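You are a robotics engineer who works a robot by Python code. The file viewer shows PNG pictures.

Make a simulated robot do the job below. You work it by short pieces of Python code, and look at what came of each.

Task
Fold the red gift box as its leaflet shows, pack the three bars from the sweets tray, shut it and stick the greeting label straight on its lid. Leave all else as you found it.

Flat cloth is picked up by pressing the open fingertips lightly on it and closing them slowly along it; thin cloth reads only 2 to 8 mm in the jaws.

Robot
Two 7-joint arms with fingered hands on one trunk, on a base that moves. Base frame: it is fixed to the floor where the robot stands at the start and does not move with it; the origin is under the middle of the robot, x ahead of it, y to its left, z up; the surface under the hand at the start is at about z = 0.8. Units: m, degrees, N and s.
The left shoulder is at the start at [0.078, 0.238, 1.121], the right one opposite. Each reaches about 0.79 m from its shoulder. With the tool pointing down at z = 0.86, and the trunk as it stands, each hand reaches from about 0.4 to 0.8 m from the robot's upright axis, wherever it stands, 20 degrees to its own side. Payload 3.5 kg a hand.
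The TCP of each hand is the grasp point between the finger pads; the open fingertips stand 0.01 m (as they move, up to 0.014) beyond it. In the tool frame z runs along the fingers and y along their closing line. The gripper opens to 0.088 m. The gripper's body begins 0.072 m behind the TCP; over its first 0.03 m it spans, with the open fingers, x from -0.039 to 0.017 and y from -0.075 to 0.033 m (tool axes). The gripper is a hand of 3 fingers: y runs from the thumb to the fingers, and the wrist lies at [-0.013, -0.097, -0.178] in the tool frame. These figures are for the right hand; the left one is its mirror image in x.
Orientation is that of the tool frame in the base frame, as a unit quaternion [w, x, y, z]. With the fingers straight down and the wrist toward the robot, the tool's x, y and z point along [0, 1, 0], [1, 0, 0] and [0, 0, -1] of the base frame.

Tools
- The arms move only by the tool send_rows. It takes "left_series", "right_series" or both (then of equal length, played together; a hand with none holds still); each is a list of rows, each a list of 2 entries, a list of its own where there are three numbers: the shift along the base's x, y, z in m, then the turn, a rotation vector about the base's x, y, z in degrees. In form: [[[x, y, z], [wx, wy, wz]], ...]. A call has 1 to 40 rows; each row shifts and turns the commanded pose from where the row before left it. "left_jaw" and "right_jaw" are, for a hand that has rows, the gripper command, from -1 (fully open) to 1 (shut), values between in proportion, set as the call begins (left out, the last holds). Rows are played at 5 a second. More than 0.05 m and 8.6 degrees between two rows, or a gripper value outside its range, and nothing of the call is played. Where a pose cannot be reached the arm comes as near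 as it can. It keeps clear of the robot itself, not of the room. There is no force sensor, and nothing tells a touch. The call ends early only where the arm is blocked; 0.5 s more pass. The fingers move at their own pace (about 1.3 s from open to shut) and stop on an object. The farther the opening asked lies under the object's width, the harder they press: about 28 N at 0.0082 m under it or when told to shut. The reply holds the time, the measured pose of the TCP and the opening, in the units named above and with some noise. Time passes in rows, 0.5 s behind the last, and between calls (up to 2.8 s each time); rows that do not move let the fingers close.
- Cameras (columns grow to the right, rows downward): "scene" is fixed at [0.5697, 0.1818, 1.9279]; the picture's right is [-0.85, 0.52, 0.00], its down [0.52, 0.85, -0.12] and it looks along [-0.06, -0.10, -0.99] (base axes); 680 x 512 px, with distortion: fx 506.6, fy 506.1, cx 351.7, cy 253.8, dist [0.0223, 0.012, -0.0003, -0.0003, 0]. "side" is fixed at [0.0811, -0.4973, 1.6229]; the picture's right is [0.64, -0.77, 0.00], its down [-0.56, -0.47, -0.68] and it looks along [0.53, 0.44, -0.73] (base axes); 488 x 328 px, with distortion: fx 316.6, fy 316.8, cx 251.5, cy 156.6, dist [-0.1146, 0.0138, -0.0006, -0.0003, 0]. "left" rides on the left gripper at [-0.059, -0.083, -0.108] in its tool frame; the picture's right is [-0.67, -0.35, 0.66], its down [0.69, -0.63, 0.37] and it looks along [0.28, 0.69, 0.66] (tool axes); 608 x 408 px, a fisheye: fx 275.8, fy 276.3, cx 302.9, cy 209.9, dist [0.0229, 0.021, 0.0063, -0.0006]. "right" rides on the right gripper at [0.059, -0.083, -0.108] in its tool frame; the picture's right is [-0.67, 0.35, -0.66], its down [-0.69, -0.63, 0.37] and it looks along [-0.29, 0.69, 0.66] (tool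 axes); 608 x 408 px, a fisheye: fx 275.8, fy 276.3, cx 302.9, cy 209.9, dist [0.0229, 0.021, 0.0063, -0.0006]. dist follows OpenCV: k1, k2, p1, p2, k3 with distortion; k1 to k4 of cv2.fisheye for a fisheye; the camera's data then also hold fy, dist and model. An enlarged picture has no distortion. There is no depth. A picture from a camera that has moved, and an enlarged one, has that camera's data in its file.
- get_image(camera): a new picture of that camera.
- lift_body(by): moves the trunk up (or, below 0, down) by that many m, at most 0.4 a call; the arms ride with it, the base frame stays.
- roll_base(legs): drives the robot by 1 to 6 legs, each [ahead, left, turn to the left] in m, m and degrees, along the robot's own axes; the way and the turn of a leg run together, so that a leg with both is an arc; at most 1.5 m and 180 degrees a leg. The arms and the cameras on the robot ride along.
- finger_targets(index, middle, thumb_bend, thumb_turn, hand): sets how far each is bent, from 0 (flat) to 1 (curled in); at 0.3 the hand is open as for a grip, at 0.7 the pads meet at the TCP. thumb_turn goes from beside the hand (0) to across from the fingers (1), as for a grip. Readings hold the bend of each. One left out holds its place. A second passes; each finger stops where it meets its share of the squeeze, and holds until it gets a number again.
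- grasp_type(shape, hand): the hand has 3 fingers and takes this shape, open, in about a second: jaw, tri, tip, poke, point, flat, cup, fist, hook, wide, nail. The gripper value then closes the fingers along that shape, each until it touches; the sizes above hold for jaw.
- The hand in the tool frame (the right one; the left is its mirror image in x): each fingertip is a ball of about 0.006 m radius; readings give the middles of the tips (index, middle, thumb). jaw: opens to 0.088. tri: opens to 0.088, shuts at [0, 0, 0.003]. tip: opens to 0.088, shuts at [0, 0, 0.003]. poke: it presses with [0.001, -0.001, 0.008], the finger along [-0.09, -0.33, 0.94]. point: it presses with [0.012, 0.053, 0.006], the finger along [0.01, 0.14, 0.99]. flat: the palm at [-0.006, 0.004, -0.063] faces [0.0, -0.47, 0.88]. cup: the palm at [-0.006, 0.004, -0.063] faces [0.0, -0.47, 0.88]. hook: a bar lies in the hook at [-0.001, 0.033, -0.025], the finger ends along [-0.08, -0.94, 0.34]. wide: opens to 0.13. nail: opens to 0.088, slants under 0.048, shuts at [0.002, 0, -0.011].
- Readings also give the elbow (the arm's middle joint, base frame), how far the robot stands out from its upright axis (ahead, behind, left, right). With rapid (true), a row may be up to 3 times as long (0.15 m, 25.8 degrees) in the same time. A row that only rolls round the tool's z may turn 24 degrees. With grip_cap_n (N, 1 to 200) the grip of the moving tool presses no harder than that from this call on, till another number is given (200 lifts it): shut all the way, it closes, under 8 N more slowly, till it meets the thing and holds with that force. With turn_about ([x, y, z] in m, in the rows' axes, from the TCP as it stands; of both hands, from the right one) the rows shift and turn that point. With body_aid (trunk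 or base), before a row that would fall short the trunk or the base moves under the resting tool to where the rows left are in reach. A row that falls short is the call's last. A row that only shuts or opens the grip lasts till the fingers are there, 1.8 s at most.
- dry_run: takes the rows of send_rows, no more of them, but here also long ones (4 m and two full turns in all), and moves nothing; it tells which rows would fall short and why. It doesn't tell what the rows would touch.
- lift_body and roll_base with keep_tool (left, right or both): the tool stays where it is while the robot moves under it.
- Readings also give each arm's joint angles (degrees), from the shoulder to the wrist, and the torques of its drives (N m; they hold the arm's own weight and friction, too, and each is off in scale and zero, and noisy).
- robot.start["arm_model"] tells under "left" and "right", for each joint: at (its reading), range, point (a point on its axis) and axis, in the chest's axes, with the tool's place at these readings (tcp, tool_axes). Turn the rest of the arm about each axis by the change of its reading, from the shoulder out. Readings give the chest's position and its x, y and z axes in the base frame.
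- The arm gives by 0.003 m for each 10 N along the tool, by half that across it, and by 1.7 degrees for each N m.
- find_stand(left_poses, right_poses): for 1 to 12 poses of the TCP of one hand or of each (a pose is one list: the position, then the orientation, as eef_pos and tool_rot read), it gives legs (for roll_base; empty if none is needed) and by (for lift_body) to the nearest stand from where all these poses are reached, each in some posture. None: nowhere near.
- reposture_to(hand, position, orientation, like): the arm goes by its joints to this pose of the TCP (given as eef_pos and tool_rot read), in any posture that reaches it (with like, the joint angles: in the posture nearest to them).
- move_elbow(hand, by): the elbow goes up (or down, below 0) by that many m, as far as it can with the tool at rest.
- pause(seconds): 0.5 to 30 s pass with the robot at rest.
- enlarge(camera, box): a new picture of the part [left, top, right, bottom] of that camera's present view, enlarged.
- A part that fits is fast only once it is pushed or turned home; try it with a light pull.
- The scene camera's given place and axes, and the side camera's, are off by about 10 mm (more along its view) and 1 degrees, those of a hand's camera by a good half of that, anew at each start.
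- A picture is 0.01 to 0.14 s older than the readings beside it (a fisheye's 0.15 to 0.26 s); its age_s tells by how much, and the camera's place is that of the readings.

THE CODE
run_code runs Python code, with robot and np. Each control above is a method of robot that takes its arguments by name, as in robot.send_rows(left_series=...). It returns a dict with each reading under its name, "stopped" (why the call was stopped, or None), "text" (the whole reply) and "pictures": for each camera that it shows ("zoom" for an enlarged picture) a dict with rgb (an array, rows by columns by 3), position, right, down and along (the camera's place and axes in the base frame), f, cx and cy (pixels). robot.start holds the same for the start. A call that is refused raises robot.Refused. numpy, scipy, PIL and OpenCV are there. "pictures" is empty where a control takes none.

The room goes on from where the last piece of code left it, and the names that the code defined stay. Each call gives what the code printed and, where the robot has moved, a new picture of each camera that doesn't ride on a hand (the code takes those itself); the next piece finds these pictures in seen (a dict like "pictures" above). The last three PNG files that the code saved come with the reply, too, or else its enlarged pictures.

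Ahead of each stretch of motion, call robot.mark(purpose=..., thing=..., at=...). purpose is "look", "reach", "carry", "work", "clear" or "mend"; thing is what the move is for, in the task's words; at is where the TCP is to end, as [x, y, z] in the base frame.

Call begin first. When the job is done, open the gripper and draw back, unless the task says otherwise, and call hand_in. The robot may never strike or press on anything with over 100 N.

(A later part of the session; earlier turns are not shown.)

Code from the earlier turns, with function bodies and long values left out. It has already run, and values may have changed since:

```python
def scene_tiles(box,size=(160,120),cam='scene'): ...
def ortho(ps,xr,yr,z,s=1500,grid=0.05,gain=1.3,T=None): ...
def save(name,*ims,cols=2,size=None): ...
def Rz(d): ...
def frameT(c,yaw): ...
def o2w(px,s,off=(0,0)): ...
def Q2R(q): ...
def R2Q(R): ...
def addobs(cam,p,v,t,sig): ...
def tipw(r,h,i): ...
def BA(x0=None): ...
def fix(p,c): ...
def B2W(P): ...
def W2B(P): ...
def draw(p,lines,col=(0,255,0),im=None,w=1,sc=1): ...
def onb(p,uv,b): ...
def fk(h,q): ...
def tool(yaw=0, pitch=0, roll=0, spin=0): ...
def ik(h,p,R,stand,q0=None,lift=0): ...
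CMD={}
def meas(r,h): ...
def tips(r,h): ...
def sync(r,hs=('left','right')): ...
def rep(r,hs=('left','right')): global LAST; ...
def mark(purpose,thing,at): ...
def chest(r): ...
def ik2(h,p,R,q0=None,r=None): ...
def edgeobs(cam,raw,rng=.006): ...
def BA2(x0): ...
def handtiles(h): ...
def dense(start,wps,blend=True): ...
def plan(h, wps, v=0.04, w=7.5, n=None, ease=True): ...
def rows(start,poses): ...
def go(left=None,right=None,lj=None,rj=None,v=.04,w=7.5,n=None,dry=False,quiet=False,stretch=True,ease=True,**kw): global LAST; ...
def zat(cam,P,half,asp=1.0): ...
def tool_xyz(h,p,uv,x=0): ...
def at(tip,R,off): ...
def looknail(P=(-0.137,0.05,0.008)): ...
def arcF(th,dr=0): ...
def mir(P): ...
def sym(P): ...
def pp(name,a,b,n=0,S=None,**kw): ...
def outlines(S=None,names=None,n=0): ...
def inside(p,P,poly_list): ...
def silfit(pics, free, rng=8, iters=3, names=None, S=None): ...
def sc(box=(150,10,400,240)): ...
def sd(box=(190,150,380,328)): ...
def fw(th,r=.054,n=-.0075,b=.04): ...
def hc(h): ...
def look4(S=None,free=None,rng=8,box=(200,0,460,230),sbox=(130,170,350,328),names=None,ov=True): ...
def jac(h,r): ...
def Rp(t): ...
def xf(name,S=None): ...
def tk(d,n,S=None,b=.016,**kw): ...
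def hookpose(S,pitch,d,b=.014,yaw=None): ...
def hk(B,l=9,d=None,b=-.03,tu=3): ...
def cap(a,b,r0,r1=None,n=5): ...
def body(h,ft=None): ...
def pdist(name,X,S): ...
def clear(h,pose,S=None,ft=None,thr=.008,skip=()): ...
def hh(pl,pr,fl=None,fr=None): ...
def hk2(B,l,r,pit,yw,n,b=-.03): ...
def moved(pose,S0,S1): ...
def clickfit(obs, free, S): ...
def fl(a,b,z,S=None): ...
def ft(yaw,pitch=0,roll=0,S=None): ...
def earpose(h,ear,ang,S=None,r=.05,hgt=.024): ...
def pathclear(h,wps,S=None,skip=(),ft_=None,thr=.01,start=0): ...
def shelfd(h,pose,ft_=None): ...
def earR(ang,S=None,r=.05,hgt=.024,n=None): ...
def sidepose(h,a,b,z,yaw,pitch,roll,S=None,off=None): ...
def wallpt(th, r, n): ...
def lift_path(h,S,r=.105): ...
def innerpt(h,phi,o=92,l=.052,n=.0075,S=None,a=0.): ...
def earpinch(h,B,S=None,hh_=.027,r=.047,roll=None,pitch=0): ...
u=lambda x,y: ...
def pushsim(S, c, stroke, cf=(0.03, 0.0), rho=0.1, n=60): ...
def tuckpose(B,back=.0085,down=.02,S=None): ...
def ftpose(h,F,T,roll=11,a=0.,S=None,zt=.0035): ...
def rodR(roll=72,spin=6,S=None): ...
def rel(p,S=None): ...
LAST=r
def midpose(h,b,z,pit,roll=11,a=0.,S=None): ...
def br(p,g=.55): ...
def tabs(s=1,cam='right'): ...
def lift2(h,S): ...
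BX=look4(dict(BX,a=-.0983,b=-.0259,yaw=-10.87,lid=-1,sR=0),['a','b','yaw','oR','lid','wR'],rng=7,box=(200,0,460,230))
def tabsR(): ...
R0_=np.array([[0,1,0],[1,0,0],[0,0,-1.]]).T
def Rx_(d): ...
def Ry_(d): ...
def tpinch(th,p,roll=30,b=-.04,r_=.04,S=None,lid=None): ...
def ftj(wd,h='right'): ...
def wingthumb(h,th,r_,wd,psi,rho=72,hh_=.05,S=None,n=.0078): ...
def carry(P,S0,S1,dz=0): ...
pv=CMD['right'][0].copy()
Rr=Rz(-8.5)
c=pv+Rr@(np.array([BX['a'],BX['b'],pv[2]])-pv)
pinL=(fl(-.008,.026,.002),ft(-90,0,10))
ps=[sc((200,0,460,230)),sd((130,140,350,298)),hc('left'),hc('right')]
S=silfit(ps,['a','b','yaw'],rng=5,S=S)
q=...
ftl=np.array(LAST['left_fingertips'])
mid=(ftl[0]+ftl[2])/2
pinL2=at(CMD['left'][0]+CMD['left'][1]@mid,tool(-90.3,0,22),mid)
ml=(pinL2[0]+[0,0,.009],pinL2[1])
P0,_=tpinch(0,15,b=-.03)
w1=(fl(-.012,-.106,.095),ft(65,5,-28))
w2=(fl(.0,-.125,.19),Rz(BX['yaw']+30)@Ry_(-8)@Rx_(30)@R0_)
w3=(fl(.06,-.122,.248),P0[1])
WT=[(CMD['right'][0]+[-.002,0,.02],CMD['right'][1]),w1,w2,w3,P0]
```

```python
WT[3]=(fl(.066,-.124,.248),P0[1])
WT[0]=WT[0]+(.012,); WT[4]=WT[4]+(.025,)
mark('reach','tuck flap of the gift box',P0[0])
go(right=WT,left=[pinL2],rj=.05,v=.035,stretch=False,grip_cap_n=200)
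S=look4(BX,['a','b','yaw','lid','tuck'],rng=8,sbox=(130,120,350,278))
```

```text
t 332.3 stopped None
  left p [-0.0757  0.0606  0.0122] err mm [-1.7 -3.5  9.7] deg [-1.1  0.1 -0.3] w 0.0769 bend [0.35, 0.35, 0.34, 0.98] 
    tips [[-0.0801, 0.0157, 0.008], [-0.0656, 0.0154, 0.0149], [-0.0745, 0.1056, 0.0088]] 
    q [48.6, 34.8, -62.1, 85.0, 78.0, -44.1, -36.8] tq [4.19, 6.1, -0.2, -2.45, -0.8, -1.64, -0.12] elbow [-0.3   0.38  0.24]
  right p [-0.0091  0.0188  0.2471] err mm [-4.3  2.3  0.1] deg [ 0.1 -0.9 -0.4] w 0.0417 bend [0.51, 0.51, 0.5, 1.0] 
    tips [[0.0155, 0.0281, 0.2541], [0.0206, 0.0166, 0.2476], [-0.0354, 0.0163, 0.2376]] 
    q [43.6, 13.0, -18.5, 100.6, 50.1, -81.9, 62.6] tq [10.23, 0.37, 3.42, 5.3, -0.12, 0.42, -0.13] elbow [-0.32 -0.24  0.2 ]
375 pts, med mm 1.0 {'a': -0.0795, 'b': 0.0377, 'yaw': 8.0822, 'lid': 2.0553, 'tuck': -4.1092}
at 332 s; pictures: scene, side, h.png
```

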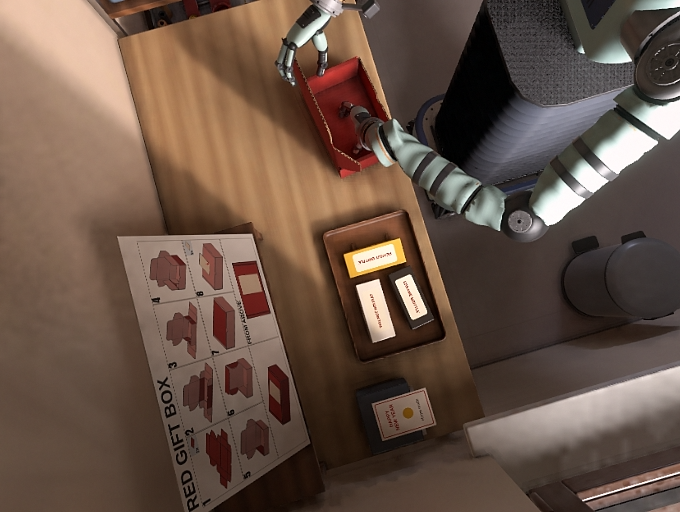

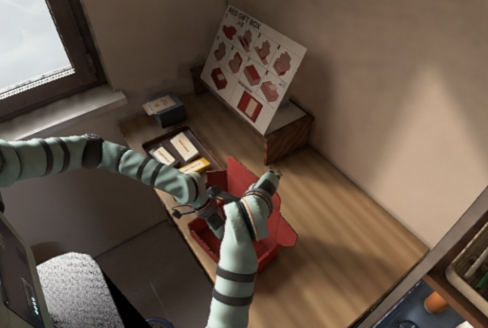

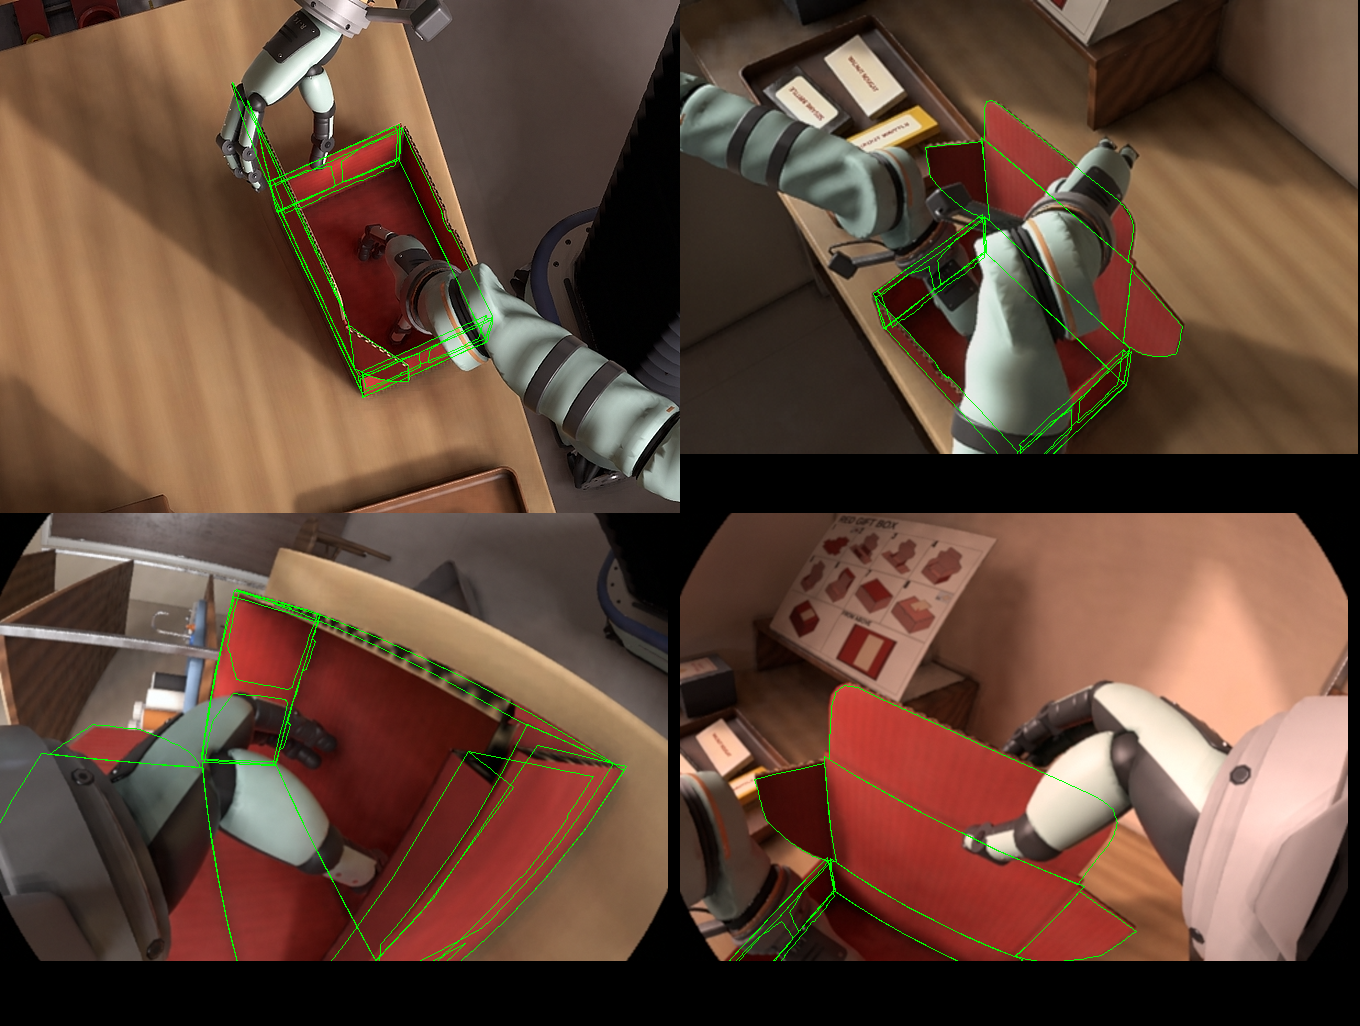

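```python
sync(LAST,['right']); BX.update(a=-.080,b=.0375,yaw=8.15,lid=1,tuck=-1)
P0,_=tpinch(0,15,b=-.03)
mark('work','tuck flap of the gift box',tpinch(115,82,b=-.03)[0][0])
go(right=[P0],rj=1,n=4,grip_cap_n=22)
go(right=[tpinch(th,p,b=-.03)[0] for th,p in ((15,30),(30,38),(45,44))],v=.008,w=5)
S=look4(dict(BX,tuck=45),['a','b','yaw','lid','tuck'],rng=12,sbox=(130,120,350,278))
```

```text
t 333.6 stopped None
  right p [-0.0028  0.0164  0.2455] err mm [ 1.1 -0.2 -1.5] deg [ 0.4  0.1 -0.1] w 0.0152 bend [0.64, 0.66, 0.62, 1.0] 
    tips [[0.0087, 0.0235, 0.2495], [0.0103, 0.0119, 0.2419], [-0.0168, 0.0154, 0.2393]] 
    q [44.4, 13.2, -18.0, 98.9, 51.4, -81.8, 62.2] tq [10.48, -0.26, 3.12, 5.23, -0.2, 0.41, -0.13] elbow [-0.31 -0.25  0.21]
t 335.5 stopped None
  right p [-0.0345  0.0098  0.2395] err mm [-1.3 -2.5  4.5] deg [0.2 0.1 0.2] w 0.0002 bend [0.7, 0.71, 0.69, 1.0] 
    tips [[-0.0316, 0.0161, 0.2438], [-0.0278, 0.006, 0.2367], [-0.0377, 0.0122, 0.2363]] 
    q [26.3, 14.1, -23.4, 110.3, 23.2, -43.5, 44.4] tq [1.58, 1.22, 1.24, 0.73, -0.32, -1.59, -0.41] elbow [-0.39 -0.27  0.15]
355 pts, med mm 1.21 {'a': -0.079, 'b': 0.0374, 'yaw': 7.8193, 'lid': 0.2348, 'tuck': 57.5926}
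at 336 s; pictures: scene, side, h.png
```

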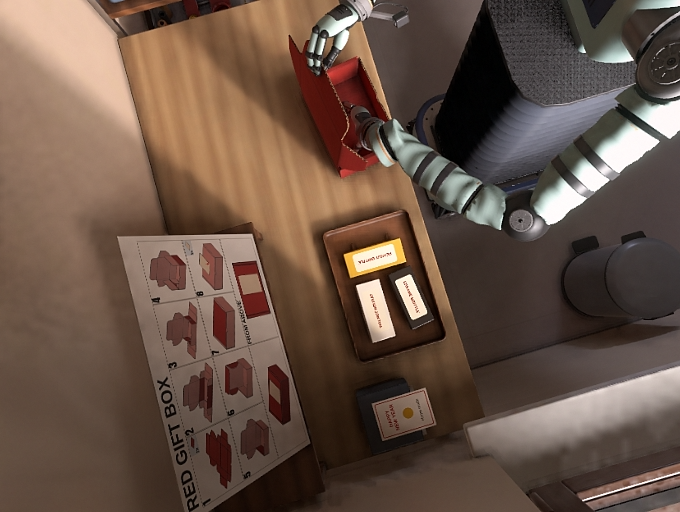

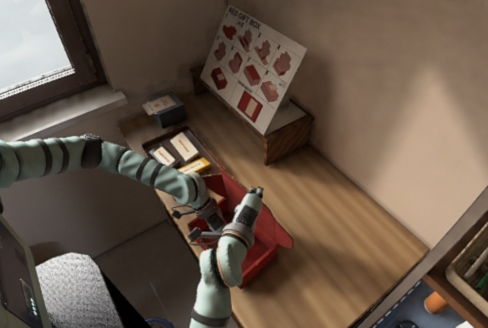

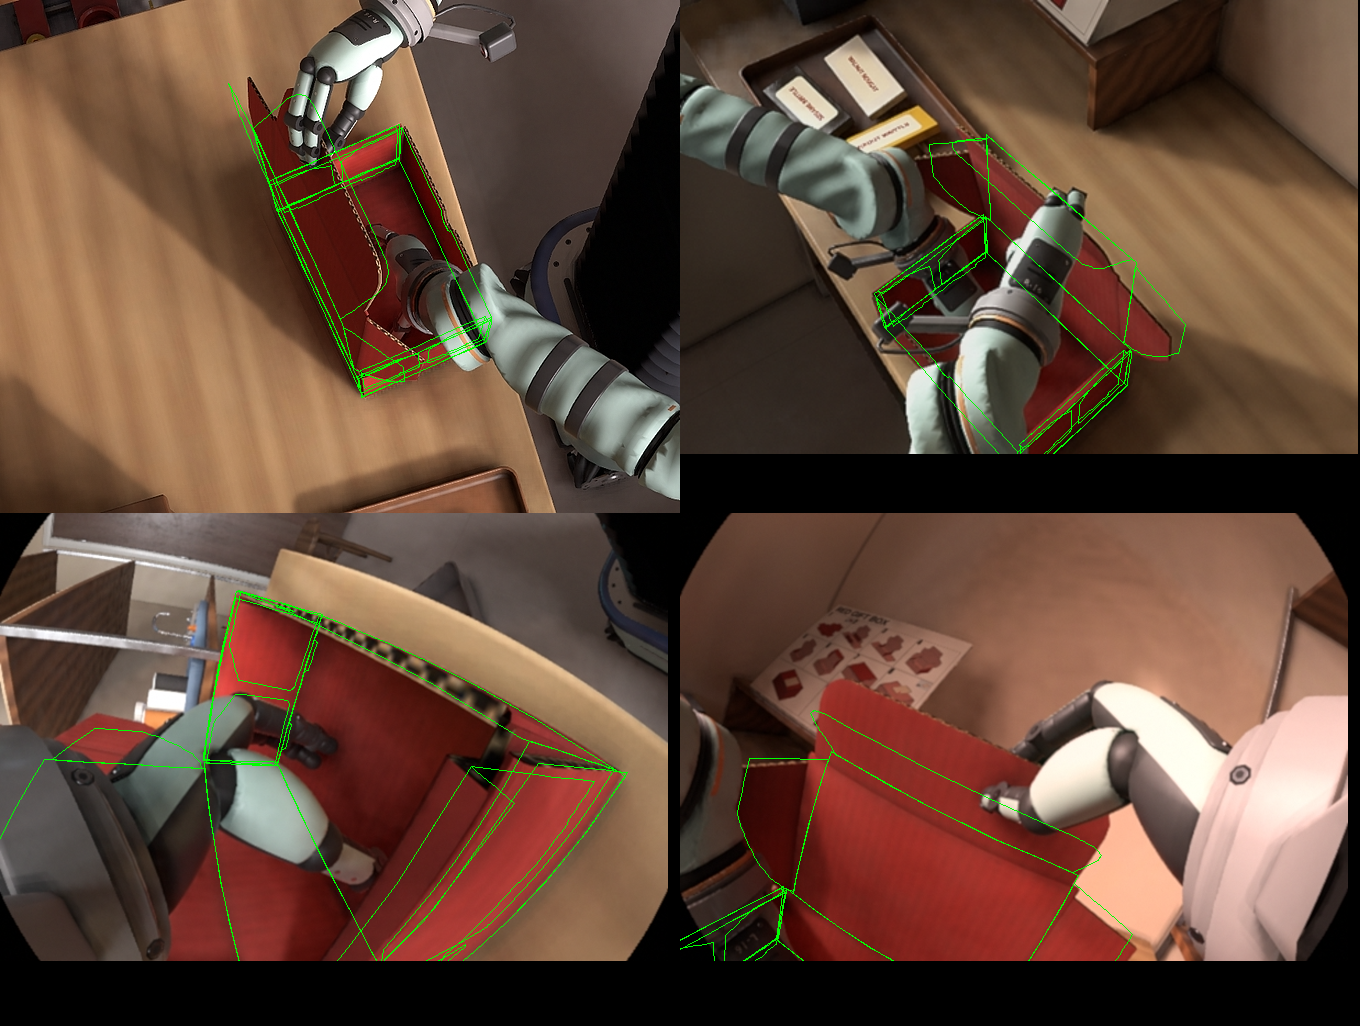

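```python
S=look4(dict(BX,tuck=17,lid=8),['lid','tuck'],rng=12,sbox=(130,120,350,278))
S=look4(S,['a','b','yaw','lid','tuck','wL','wR'],rng=6,sbox=(130,120,350,278))
R_,t_=xf('tuck',S)
for p in tips(LAST,'right'): print(np.round(R_.T@(p-t_)-[.2718,0,0],4))
```

```text
383 pts, med mm 0.9 {'lid': 9.4446, 'tuck': 11.2004}
321 pts, med mm 0.72 {'a': -0.0792, 'b': 0.0374, 'yaw': 8.2131, 'lid': 9.5365, 'tuck': 11.6758, 'wL': 36.775, 'wR': 0.7782}
[ 0.0411 -0.0278 -0.0057]
[ 0.0336 -0.0383 -0.0055]
[ 0.0361 -0.0309  0.0031]
at 336 s; pictures: h.png
```

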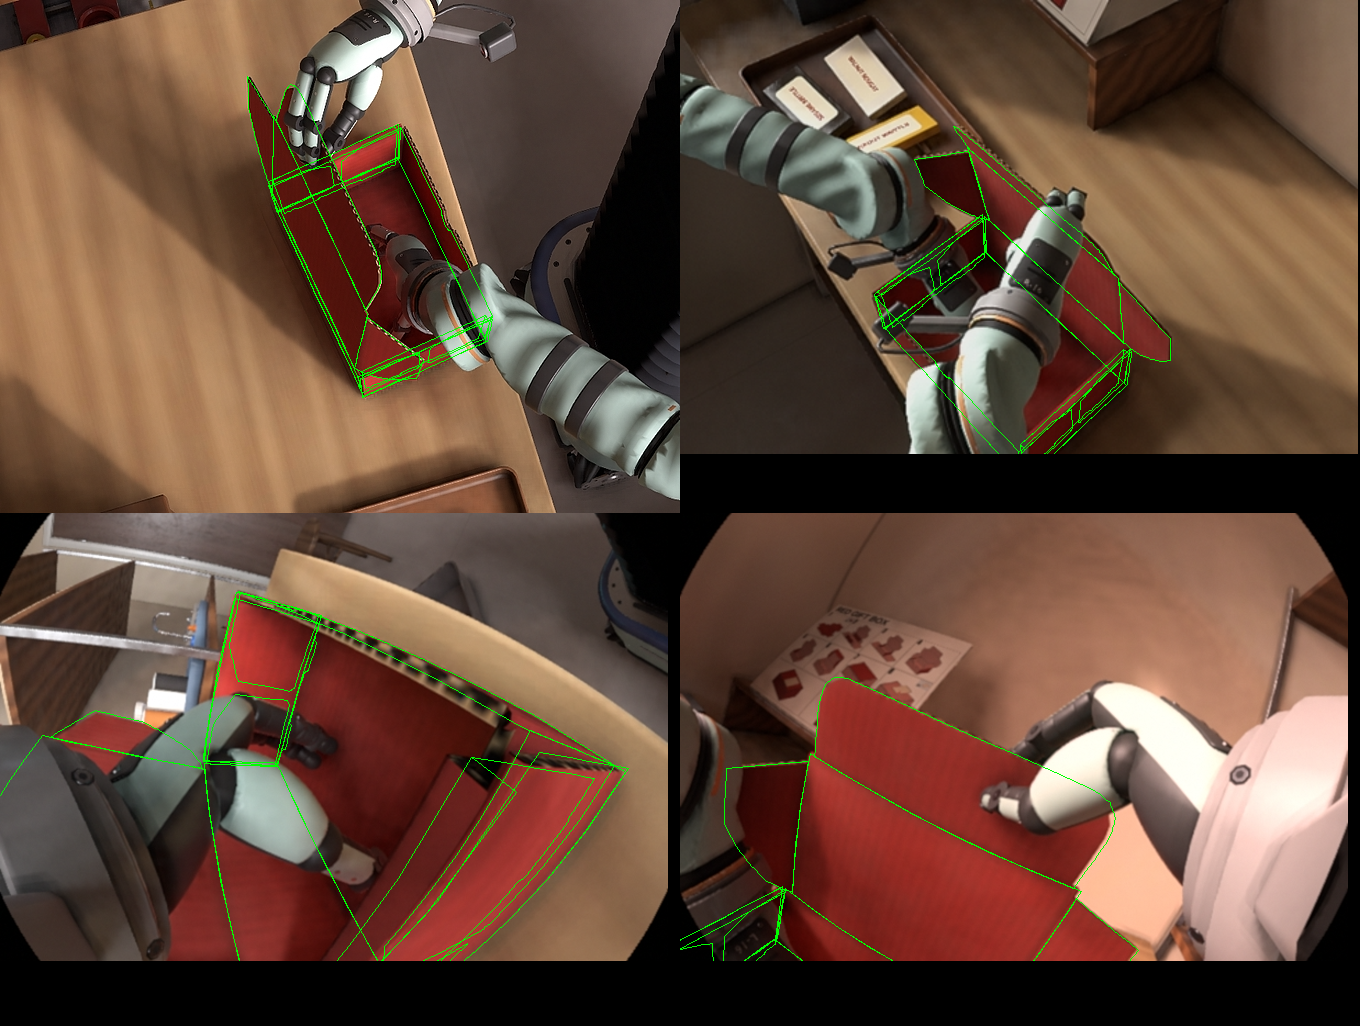

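```python
BX.update(a=-.0793,b=.0374,yaw=8.2)
WT=[tpinch(th,p,b=-.03,r_=.038)[0] for th,p in ((42,62),(48,80),(62,86))]
for w_ in WT: print(hh(meas(LAST,'left'),w_,fr=ftj(.003)),ik2('right',*w_),clear('right',w_,dict(BX,tuck=55),skip=('tuck',),thr=.02))
go(right=WT,v=.008,w=6)
S=look4(dict(BX,tuck=55,lid=2),['lid','tuck'],rng=12,sbox=(130,120,350,278))
R_,t_=xf('tuck',S)
for p in tips(LAST,'right'): print(np.round(R_.T@(p-t_)-[.2718,0,0],4))
```

```text
(np.float64(0.115), 'wrist-thumb') (array([ 22.,  12., -24., 102.,   8., -12.,  31.]), 0.0, array([-0.42, -0.26,  0.14]), array([-0.19, -0.11,  0.22])) 
(np.float64(0.087), 'palm-cam') (array([ 21.,  10., -24.,  91.,  -1.,  20.,  14.]), 0.0, array([-0.43, -0.25,  0.13]), array([-0.18, -0.11,  0.16])) 
(np.float64(0.072), 'palm-cam') (array([ 21.,   9., -25.,  86.,  -4.,  32.,   8.]), 0.0, array([-0.43, -0.25,  0.13]), array([-0.18, -0.11,  0.14])) 
t 337.8 stopped None
  right p [-0.0392  0.0118  0.2236] err mm [-0.5  0.4  0.7] deg [0.1 0.6 0.5] w 0.0002 bend [0.7, 0.71, 0.7, 1.0] 
    tips [[-0.0385, 0.016, 0.2295], [-0.0294, 0.0052, 0.225], [-0.0387, 0.014, 0.2179]] 
    q [19.3, 8.1, -23.4, 87.6, -9.9, 31.4, 13.2] tq [5.47, -1.09, 2.57, 4.97, -0.07, -0.08, -0.19] elbow [-0.43 -0.25  0.13]
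411 pts, med mm 0.9 {'lid': 2.0077, 'tuck': 59.7933}
[ 0.0409 -0.027  -0.0054]
[ 0.0322 -0.039  -0.0052]
[ 0.0355 -0.0289  0.0049]
at 338 s; pictures: scene, side, h.png
```

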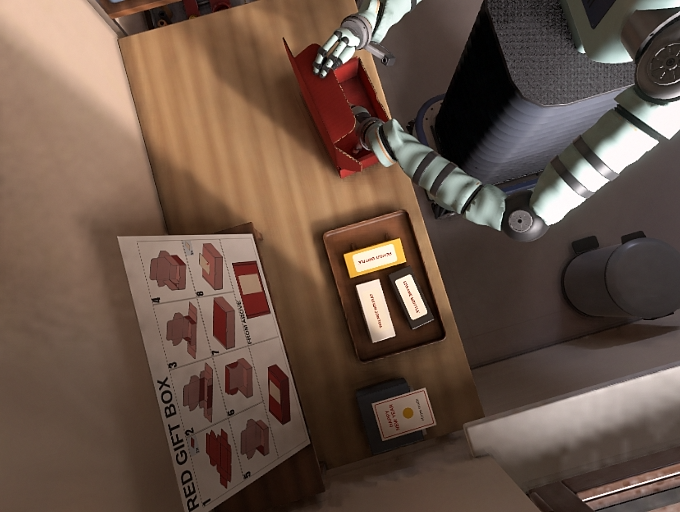

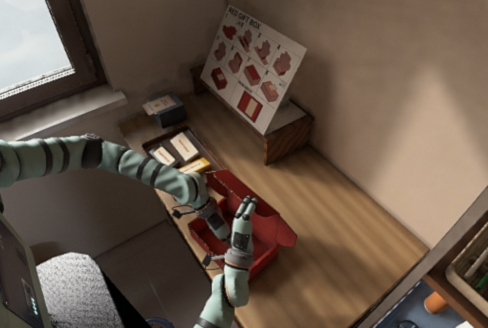

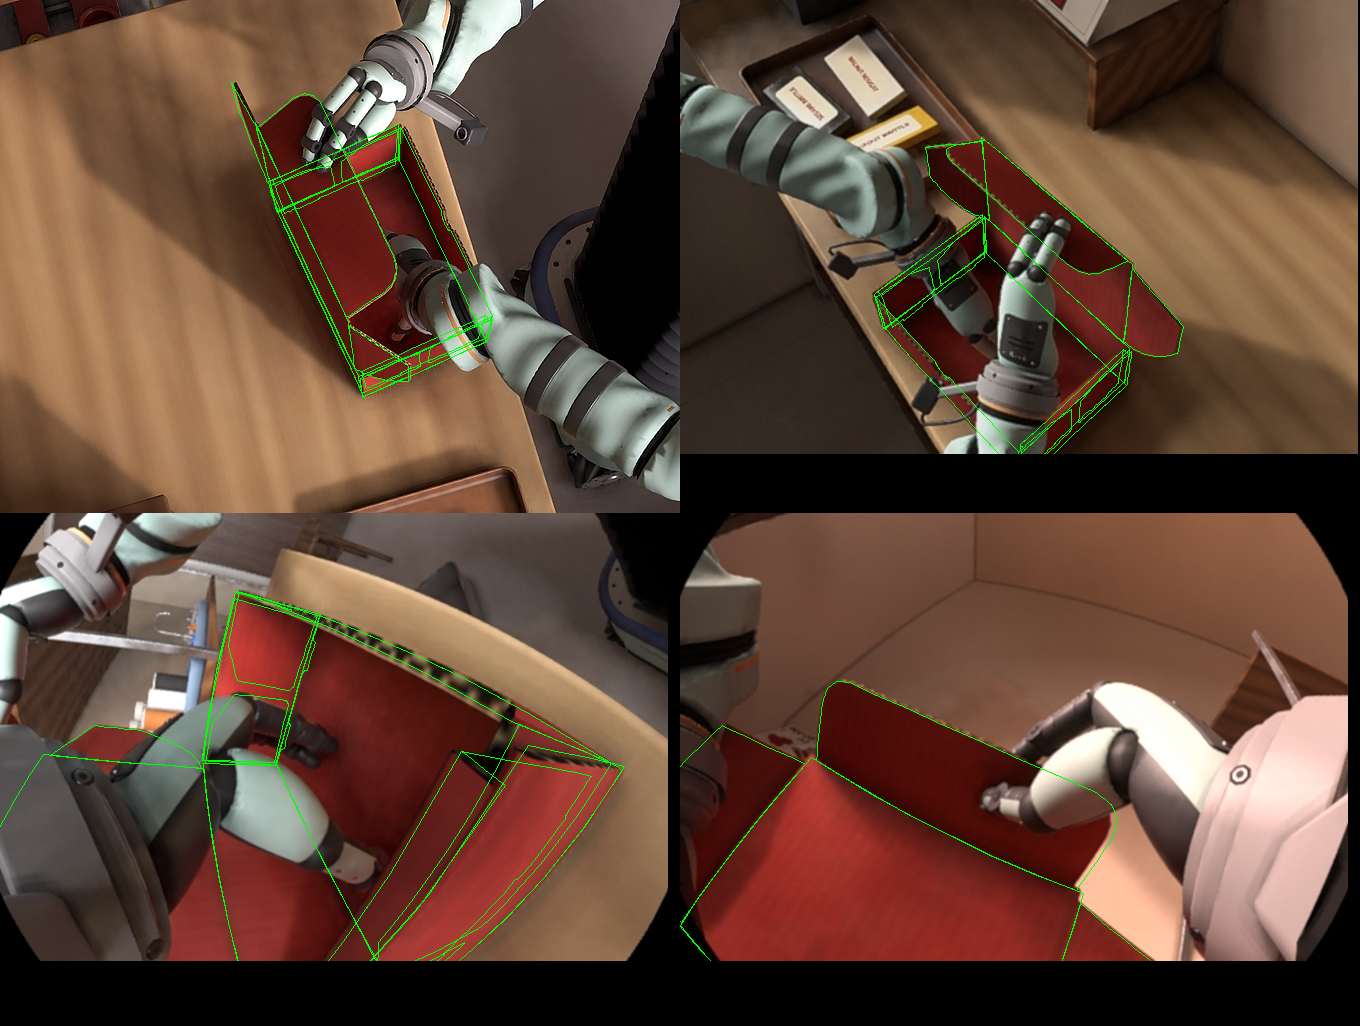

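```python
for ro in (30,45):
  q=None
  for th,p in ((90,92),(110,98),(125,103)):
    w_,S_=tpinch(th,p,b=-.03,r_=.038,roll=ro); k=ik2('right',*w_,q0=q); q=k[0]
    print(ro,th,hh(meas(LAST,'left'),w_,fr=ftj(.003)),k,clear('right',w_,S_,skip=('tuck',),thr=.025),'|',clear('left',meas(LAST,'left'),S_,skip=('floor',),thr=.01))
WT=[tpinch(th,p,b=-.03,r_=.038,roll=ro)[0] for th,p,ro in ((78,89,33),(94,93,36),(110,98,39),(125,103,42))]
go(right=WT,v=.008,w=6,dry=True)
```

```text
30 90 (np.float64(0.057), 'palm-cam') (array([ 20.,   6., -23.,  78., -14.,  47.,   5.]), 0.0, array([-0.43, -0.23,  0.13]), array([-0.17, -0.11,  0.1 ])) wrist-F:6 wrist-eFR:7 wrist-oR:5 wrist-sR:8 wrist-iR:11 f1-lid:25 | 
30 110 (np.float64(0.043), 'palm-cam') (array([ 24.,   5., -23.,  68., -18.,  62.,  -2.]), 0.0, array([-0.41, -0.22,  0.14]), array([-0.16, -0.11,  0.08])) cam-F:-3 cam-oR:24 cam-sR:23 cam-iR:23 wrist-F:-17 wrist-eFR:-15 wrist-oR:-18 wrist-sR:-16 wrist-iR:-13 wrist-table:20 f1-lid:23 | 
30 125 (np.float64(0.027), 'f0-cam') (array([ 28.,   4., -23.,  57., -22.,  75.,  -9.]), 0.0, array([-0.39, -0.21,  0.15]), array([-0.14, -0.1 ,  0.05])) cam-F:-20 cam-eFR:10 cam-oR:10 cam-sR:5 cam-iR:5 wrist-floor:4 wrist-F:-31 wrist-eFR:-30 wrist-oR:-34 wrist-sR:-34 wrist-iR:-28 wrist-table:-1 thumb-lid:24 f1-lid:18 | 
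45 90 (np.float64(0.076), 'palm-cam') (array([ 28.,  15., -30.,  71., -16.,  57.,  16.]), 0.0, array([-0.39, -0.27,  0.16]), array([-0.14, -0.14,  0.1 ])) cam-F:23 wrist-F:18 wrist-eFR:19 wrist-oR:15 wrist-sR:16 wrist-iR:21 f1-lid:23 | 
45 110 (np.float64(0.061), 'f0-cam') (array([ 32.,  13., -30.,  60., -20.,  71.,   7.]), 0.0, array([-0.37, -0.25,  0.16]), array([-0.12, -0.14,  0.08])) cam-F:-6 cam-eFR:16 cam-oR:14 cam-sR:13 cam-iR:13 wrist-F:9 wrist-eFR:8 wrist-oR:4 wrist-sR:4 wrist-iR:9 wrist-table:24 f1-lid:20 | 
45 125 (np.float64(0.043), 'f0-cam') (array([ 36.,  10., -31.,  49., -24.,  85.,  -1.]), 0.0, array([-0.35, -0.24,  0.17]), array([-0.11, -0.14,  0.06])) cam-F:-14 cam-eFR:0 cam-oR:-0 cam-sR:-4 cam-iR:-4 wrist-F:9 wrist-eFR:1 wrist-eBR:24 wrist-oR:-3 wrist-sR:-3 wrist-iR:3 wrist-table:7 thumb-lid:24 f1-lid:16 | 
7 rows: every row is in reach
at 338 s; pictures: scene, side
```

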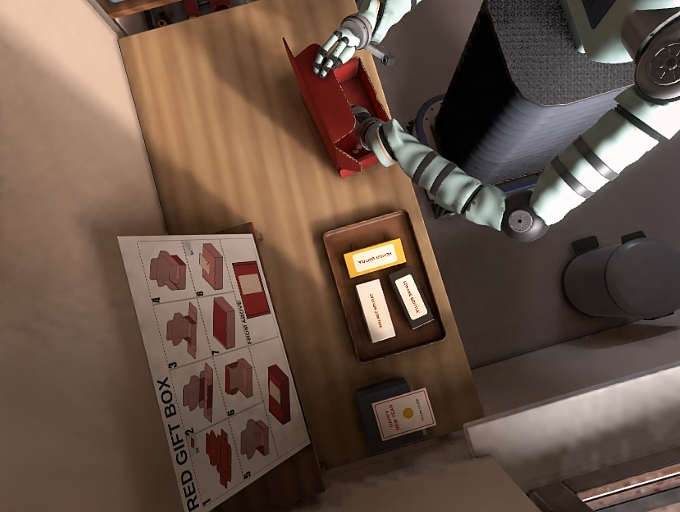

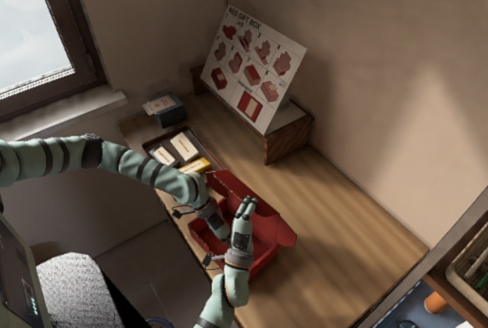

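```python
for ro in (30,45,55):
  q=None
  for th,p,ld in ((90,82,-6),(110,80,-12),(125,80,-17)):
    w_,S_=tpinch(th,p,b=-.03,r_=.038,roll=ro,lid=ld); k=ik2('right',*w_,q0=q); q=k[0]
    print(ro,th,hh(meas(LAST,'left'),w_,fr=ftj(.003)),k[0],clear('right',w_,S_,ft=ftj(-.002),thr=.02),'|',clear('left',meas(LAST,'left'),S_,skip=('floor',),thr=.01))
```

```text
30 90 (np.float64(0.067), 'palm-cam') [ 21.   7. -23.  84.  -9.  29.  14.] thumb-tuck:-3 f0-tuck:-2 f1-tuck:-3 | 
30 110 (np.float64(0.056), 'palm-cam') [ 23.   7. -23.  80.  -8.  29.  15.] wrist-F:15 wrist-eFR:17 wrist-oR:14 wrist-sR:16 wrist-iR:19 thumb-tuck:-3 f0-tuck:-2 f1-tuck:-4 | 
30 125 (np.float64(0.043), 'palm-cam') [ 25.   6. -23.  74.  -9.  33.  14.] wrist-F:2 wrist-eFR:4 wrist-oR:1 wrist-sR:2 wrist-iR:5 thumb-tuck:-3 f0-tuck:-2 f1-lid:20 f1-tuck:-5 | 
45 90 (np.float64(0.084), 'palm-cam') [ 29.  17. -31.  76.  -9.  42.  26.] palm-tuck:11 thumb-tuck:-3 f0-tuck:-2 f1-tuck:-3 | 
45 110 (np.float64(0.075), 'palm-cam') [ 31.  16. -31.  71.  -9.  43.  27.] palm-tuck:14 thumb-tuck:-3 f0-tuck:-2 f1-tuck:-4 | 
45 125 (np.float64(0.065), 'palm-cam') [ 34.  15. -31.  65. -10.  47.  26.] wrist-oR:18 wrist-sR:18 palm-tuck:17 thumb-tuck:-3 f0-tuck:-1 f1-lid:18 f1-tuck:-6 | 
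55 90 (np.float64(0.095), 'palm-cam') [ 35.  20. -35.  68. -13.  54.  33.] palm-tuck:4 thumb-tuck:-3 f0-tuck:-2 f1-tuck:-3 | 
55 110 (np.float64(0.088), 'palm-cam') [ 37.  19. -35.  62. -13.  56.  33.] palm-tuck:7 thumb-tuck:-3 f0-tuck:-2 f1-tuck:-5 | 
55 125 (np.float64(0.08), 'palm-cam') [ 40.  17. -36.  55. -14.  61.  32.] palm-tuck:10 thumb-tuck:-3 f0-tuck:-1 f1-lid:17 f1-tuck:-6 |
at 338 s; pictures: none, as the robot has not moved
```

```python
WT=[tpinch(th,p,b=-.03,r_=.038,roll=ro,lid=ld)[0] for th,p,ro,ld in ((78,85,36,-2),(94,83,41,-6),(110,81,45,-11),(126,81,46,-16))]
go(right=WT,v=.009,w=6)
S=look4(dict(BX,tuck=125,lid=-16),['lid','tuck'],rng=12,sbox=(130,120,350,278))
R_,t_=xf('tuck',S)
for p in tips(LAST,'right'): print(np.round(R_.T@(p-t_)-[.2718,0,0],4))
```

```text
t 339.6 stopped None
  right p [-0.0027  0.0152  0.1904] err mm [-1.  -0.9  3.9] deg [ 0.9 -0.7  0.1] w 0.0002 bend [0.71, 0.68, 0.69, 1.0] 
    tips [[-0.0057, 0.02, 0.1929], [0.0078, 0.0132, 0.1963], [0.0006, 0.0147, 0.1837]] 
    q [34.1, 15.4, -31.8, 64.5, -9.9, 50.5, 24.2] tq [2.68, 1.23, 0.34, 0.43, -1.04, -1.66, -0.12] elbow [-0.36 -0.27  0.17]
377 pts, med mm 1.12 {'lid': -17.6216, 'tuck': 83.3816}
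[ 0.0388 -0.0277  0.0233]
[ 0.0292 -0.0364  0.0149]
[ 0.0299 -0.0339  0.0292]
at 340 s; pictures: scene, side, h.png
```

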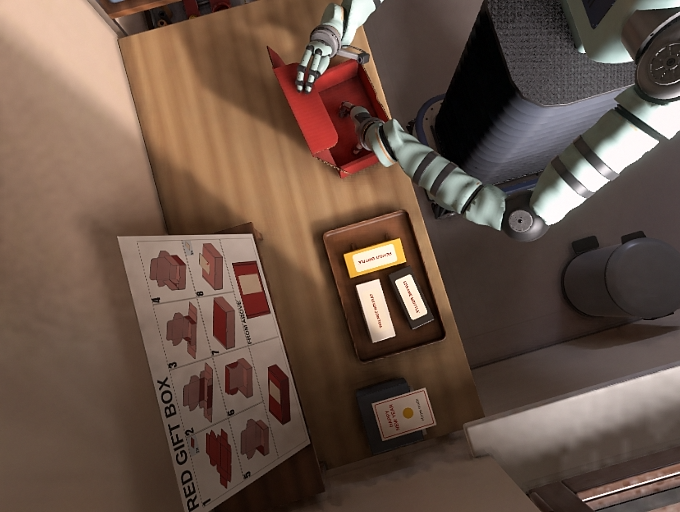

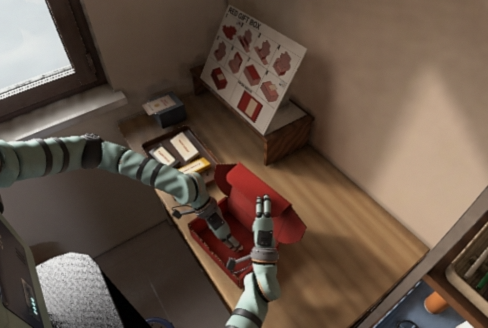

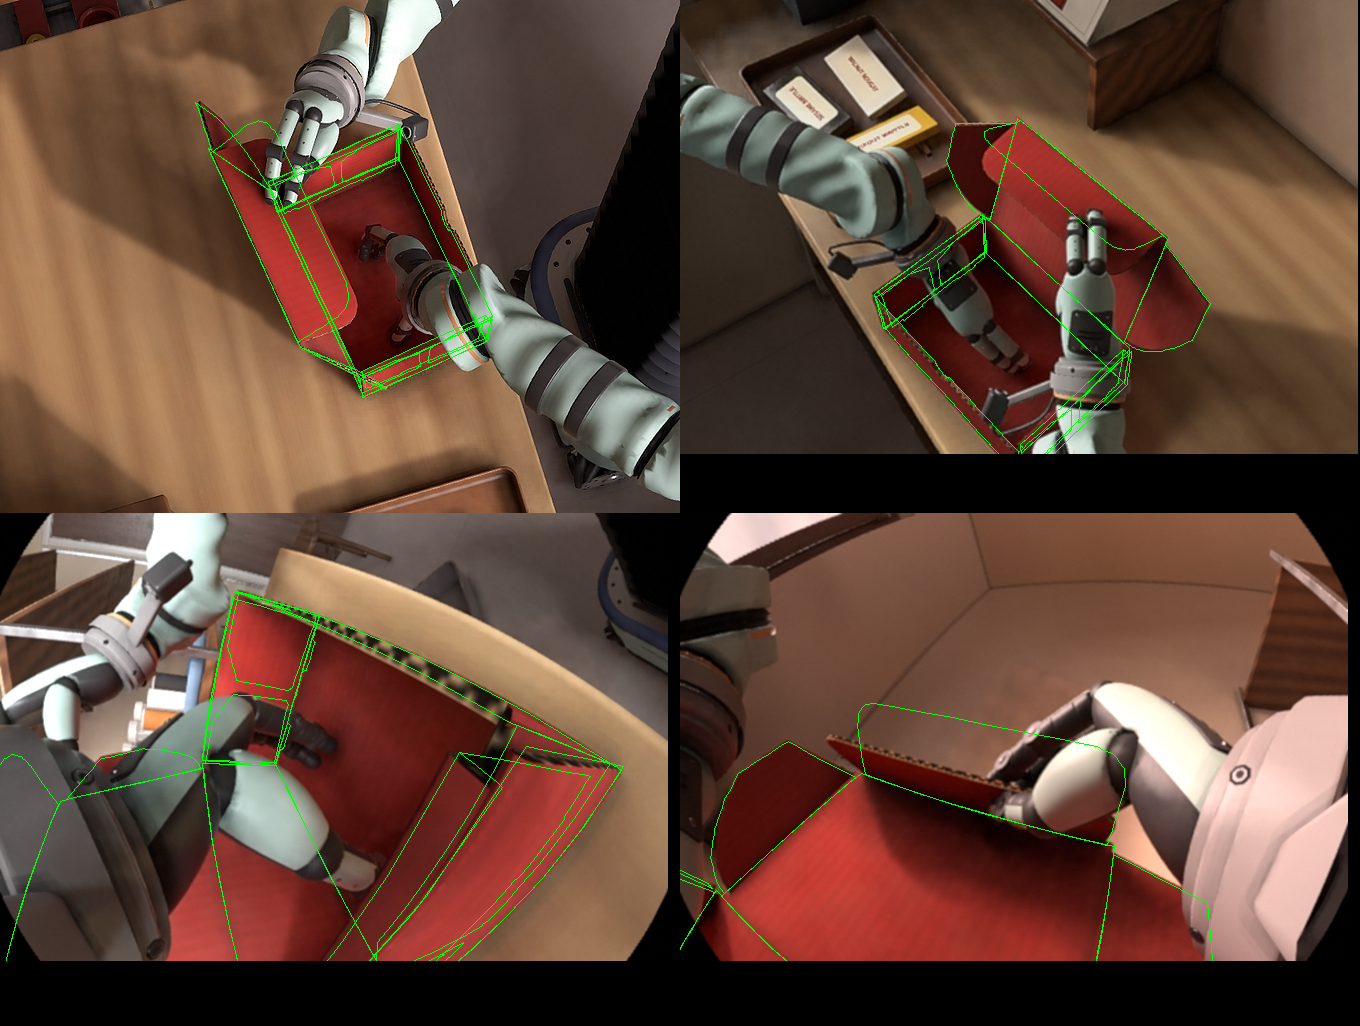

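```python
S1=dict(BX,tuck=65,lid=-6)
w0=tpinch(68,78,b=-.03,r_=.038,roll=46,lid=-5)[0]
Ry8=Rz(BX['yaw'])
w1=(w0[0]+Ry8@[-.04,-.025,.008],Ry8@Ry_(-72)@Rx_(48)@R0_,.02)
w2=(fl(.02,-.165,.175),Ry8@Ry_(-35)@Rx_(62)@R0_)
w3=wingthumb('right',0,.084,.07,4,S=S1,n=.016)[0]
w2b=(w3[0]+Ry8@[-.05,-.008,.01],Ry8@Ry_(-10)@Rx_(70)@R0_)
keep=dict(CMD); CMD['right']=w0
pathclear('right',[w1,w2,w2b,w3],S=S1,ft_=ftj(.07),thr=.015)
CMD.update(keep)
go(right=[w0,w1,w2,w2b,w3],dry=True,v=.035)
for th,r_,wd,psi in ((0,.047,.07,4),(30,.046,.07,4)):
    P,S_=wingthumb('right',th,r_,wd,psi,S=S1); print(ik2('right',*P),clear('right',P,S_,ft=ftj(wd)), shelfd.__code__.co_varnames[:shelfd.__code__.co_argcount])
print(ik2('right',*w3))
```

```text
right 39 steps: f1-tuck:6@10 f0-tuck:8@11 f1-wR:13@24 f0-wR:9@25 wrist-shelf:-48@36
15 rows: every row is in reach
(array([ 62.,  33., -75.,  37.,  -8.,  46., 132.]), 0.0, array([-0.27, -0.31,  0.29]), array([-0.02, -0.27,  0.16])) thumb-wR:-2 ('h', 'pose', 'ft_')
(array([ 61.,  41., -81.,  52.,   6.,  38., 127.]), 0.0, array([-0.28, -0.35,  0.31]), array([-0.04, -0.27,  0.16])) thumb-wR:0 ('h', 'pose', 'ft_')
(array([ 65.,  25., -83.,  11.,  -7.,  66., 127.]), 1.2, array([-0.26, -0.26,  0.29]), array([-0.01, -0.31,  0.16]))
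at 340 s; pictures: scene, side
```

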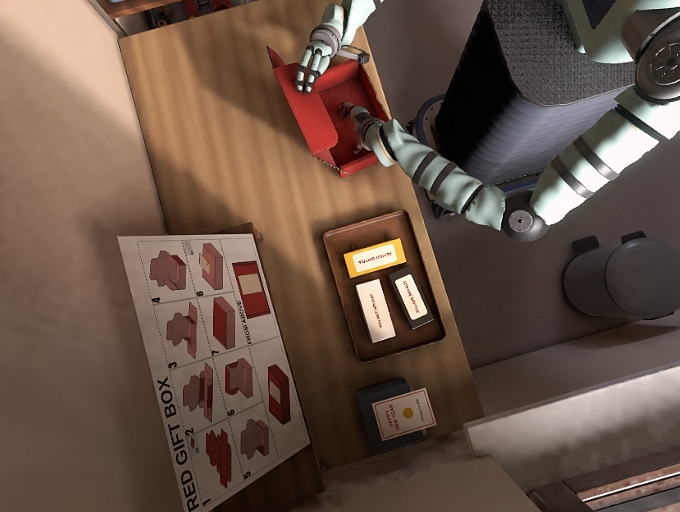

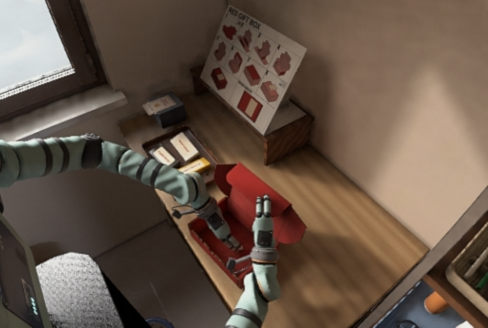

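```python
w3=wingthumb('right',0,.076,.07,32,S=S1,n=.016,hh_=.058)[0]
w1=(w0[0]+Ry8@[-.052,-.02,.012],Ry8@Ry_(-72)@Rx_(46)@R0_,.025)
w2=(fl(.005,-.17,.17),Ry8@Rz(-18)@Ry_(-38)@Rx_(58)@R0_)
w2b=(w3[0]+Ry8@[-.045,-.004,.012],Ry8@Rz(-30)@Ry_(-10)@Rx_(68)@R0_)
keep=dict(CMD); CMD['right']=w0
pathclear('right',[w1,w2,w2b,w3],S=S1,ft_=ftj(.07),thr=.03)
CMD.update(keep)
go(right=[w0,w1,w2,w2b,w3],dry=True,v=.035)
print(ik2('right',*w3),shelfd('right',w3,ftj(.07)))
for th,r_,wd,psi in ((0,.047,.07,28),(30,.045,.07,24),(60,.044,.07,18),(90,.043,.07,14),(120,.043,.05,10),(150,.043,.025,5),(170,.043,.012,0)):
    P,S_=wingthumb('right',th,r_,wd,psi,S=S1,hh_=.058); print(th,ik2('right',*P),clear('right',P,S_,ft=ftj(wd)), shelfd('right',P,ftj(wd)))
```

```text
right 42 steps: palm-tuck:20@0 f0-tuck:17@13 f1-tuck:13@11 thumb-wR:12@39
15 rows: every row is in reach
(array([ 41.,  39., -44.,  70.,  53.,  -4.,  82.]), 0.0, array([-0.34, -0.37,  0.24]), array([-0.08, -0.26,  0.17])) 0.038
0 (array([ 43.,  39., -48.,  71.,  54.,  -3.,  83.]), 0.0, array([-0.33, -0.37,  0.24]), array([-0.09, -0.24,  0.17])) thumb-wR:-6 0.053
30 (array([ 37.,  37., -38.,  76.,  88., -12.,  45.]), 0.0, array([-0.36, -0.37,  0.22]), array([-0.1 , -0.25,  0.17])) thumb-wR:-0 0.058
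60 (array([ 50.,  48., -66.,  78.,  47.,   7.,  95.]), 0.0, array([-0.32, -0.39,  0.28]), array([-0.1 , -0.24,  0.18])) thumb-wR:0 0.061
90 (array([ 53.,  48., -71.,  78.,  45.,   9.,  98.]), 0.0, array([-0.31, -0.39,  0.29]), array([-0.1 , -0.23,  0.18])) thumb-wR:0 0.071
120 (array([ 56.,  46., -74.,  78.,  42.,  11., 100.]), 0.0, array([-0.3 , -0.38,  0.3 ]), array([-0.1 , -0.21,  0.18])) thumb-wR:0 0.084
150 (array([ 61.,  43., -81.,  74.,  35.,  17., 108.]), 0.0, array([-0.28, -0.36,  0.31]), array([-0.09, -0.2 ,  0.17])) thumb-wR:0 f0-lid:0 f0-wR:8 f1-lid:2 0.087
170 (array([ 65.,  40., -86.,  66.,  23.,  26., 118.]), 0.0, array([-0.27, -0.34,  0.32]), array([-0.07, -0.19,  0.17])) thumb-lid:8 thumb-wR:0 f0-lid:1 f0-wR:8 f1-lid:2 0.08
at 340 s; pictures: scene, side
```

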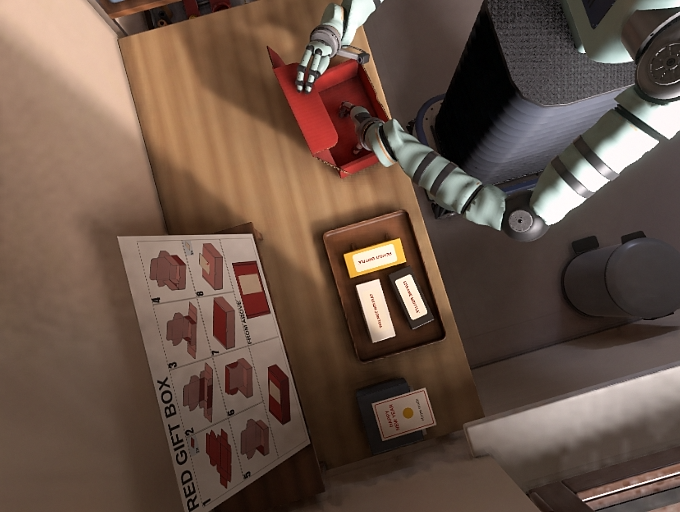

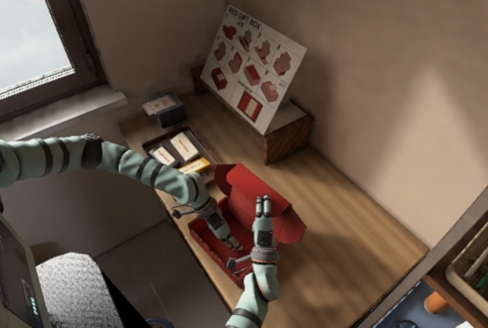

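```python
mark('clear','tuck flap of the gift box',w1[0])
go(right=[w0],v=.012,quiet=True)
mark('reach','right wing of the lid',w3[0])
go(right=[(w0[0]+Ry8@[-.004,0,0],w0[1],.004),w1,w2,w2b,w3],rj=-.6,v=.035,grip_cap_n=200)
S=look4(S1,['a','b','yaw','lid','tuck','wL','wR'],rng=12,sbox=(130,120,350,278))
```

```text
t 345.0 stopped None
  right p [ 0.0767 -0.1398  0.1241] err mm [ 1.  -0.6 -1.3] deg [0.2 0.  0.1] w 0.0707 bend [0.38, 0.38, 0.38, 0.98] 
    tips [[0.1163, -0.1527, 0.1276], [0.114, -0.157, 0.1146], [0.0391, -0.1212, 0.1234]] 
    q [40.1, 39.2, -42.7, 71.0, 52.8, -5.0, 82.5] tq [9.65, 3.92, 5.43, 4.46, -0.2, 0.43, -0.2] elbow [-0.34 -0.37  0.23]
428 pts, med mm 1.18 {'a': -0.0788, 'b': 0.038, 'yaw': 8.0908, 'lid': -3.8795, 'tuck': 63.8392, 'wL': 34.8083, 'wR': 0.7738}
at 345 s; pictures: scene, side, h.png
```

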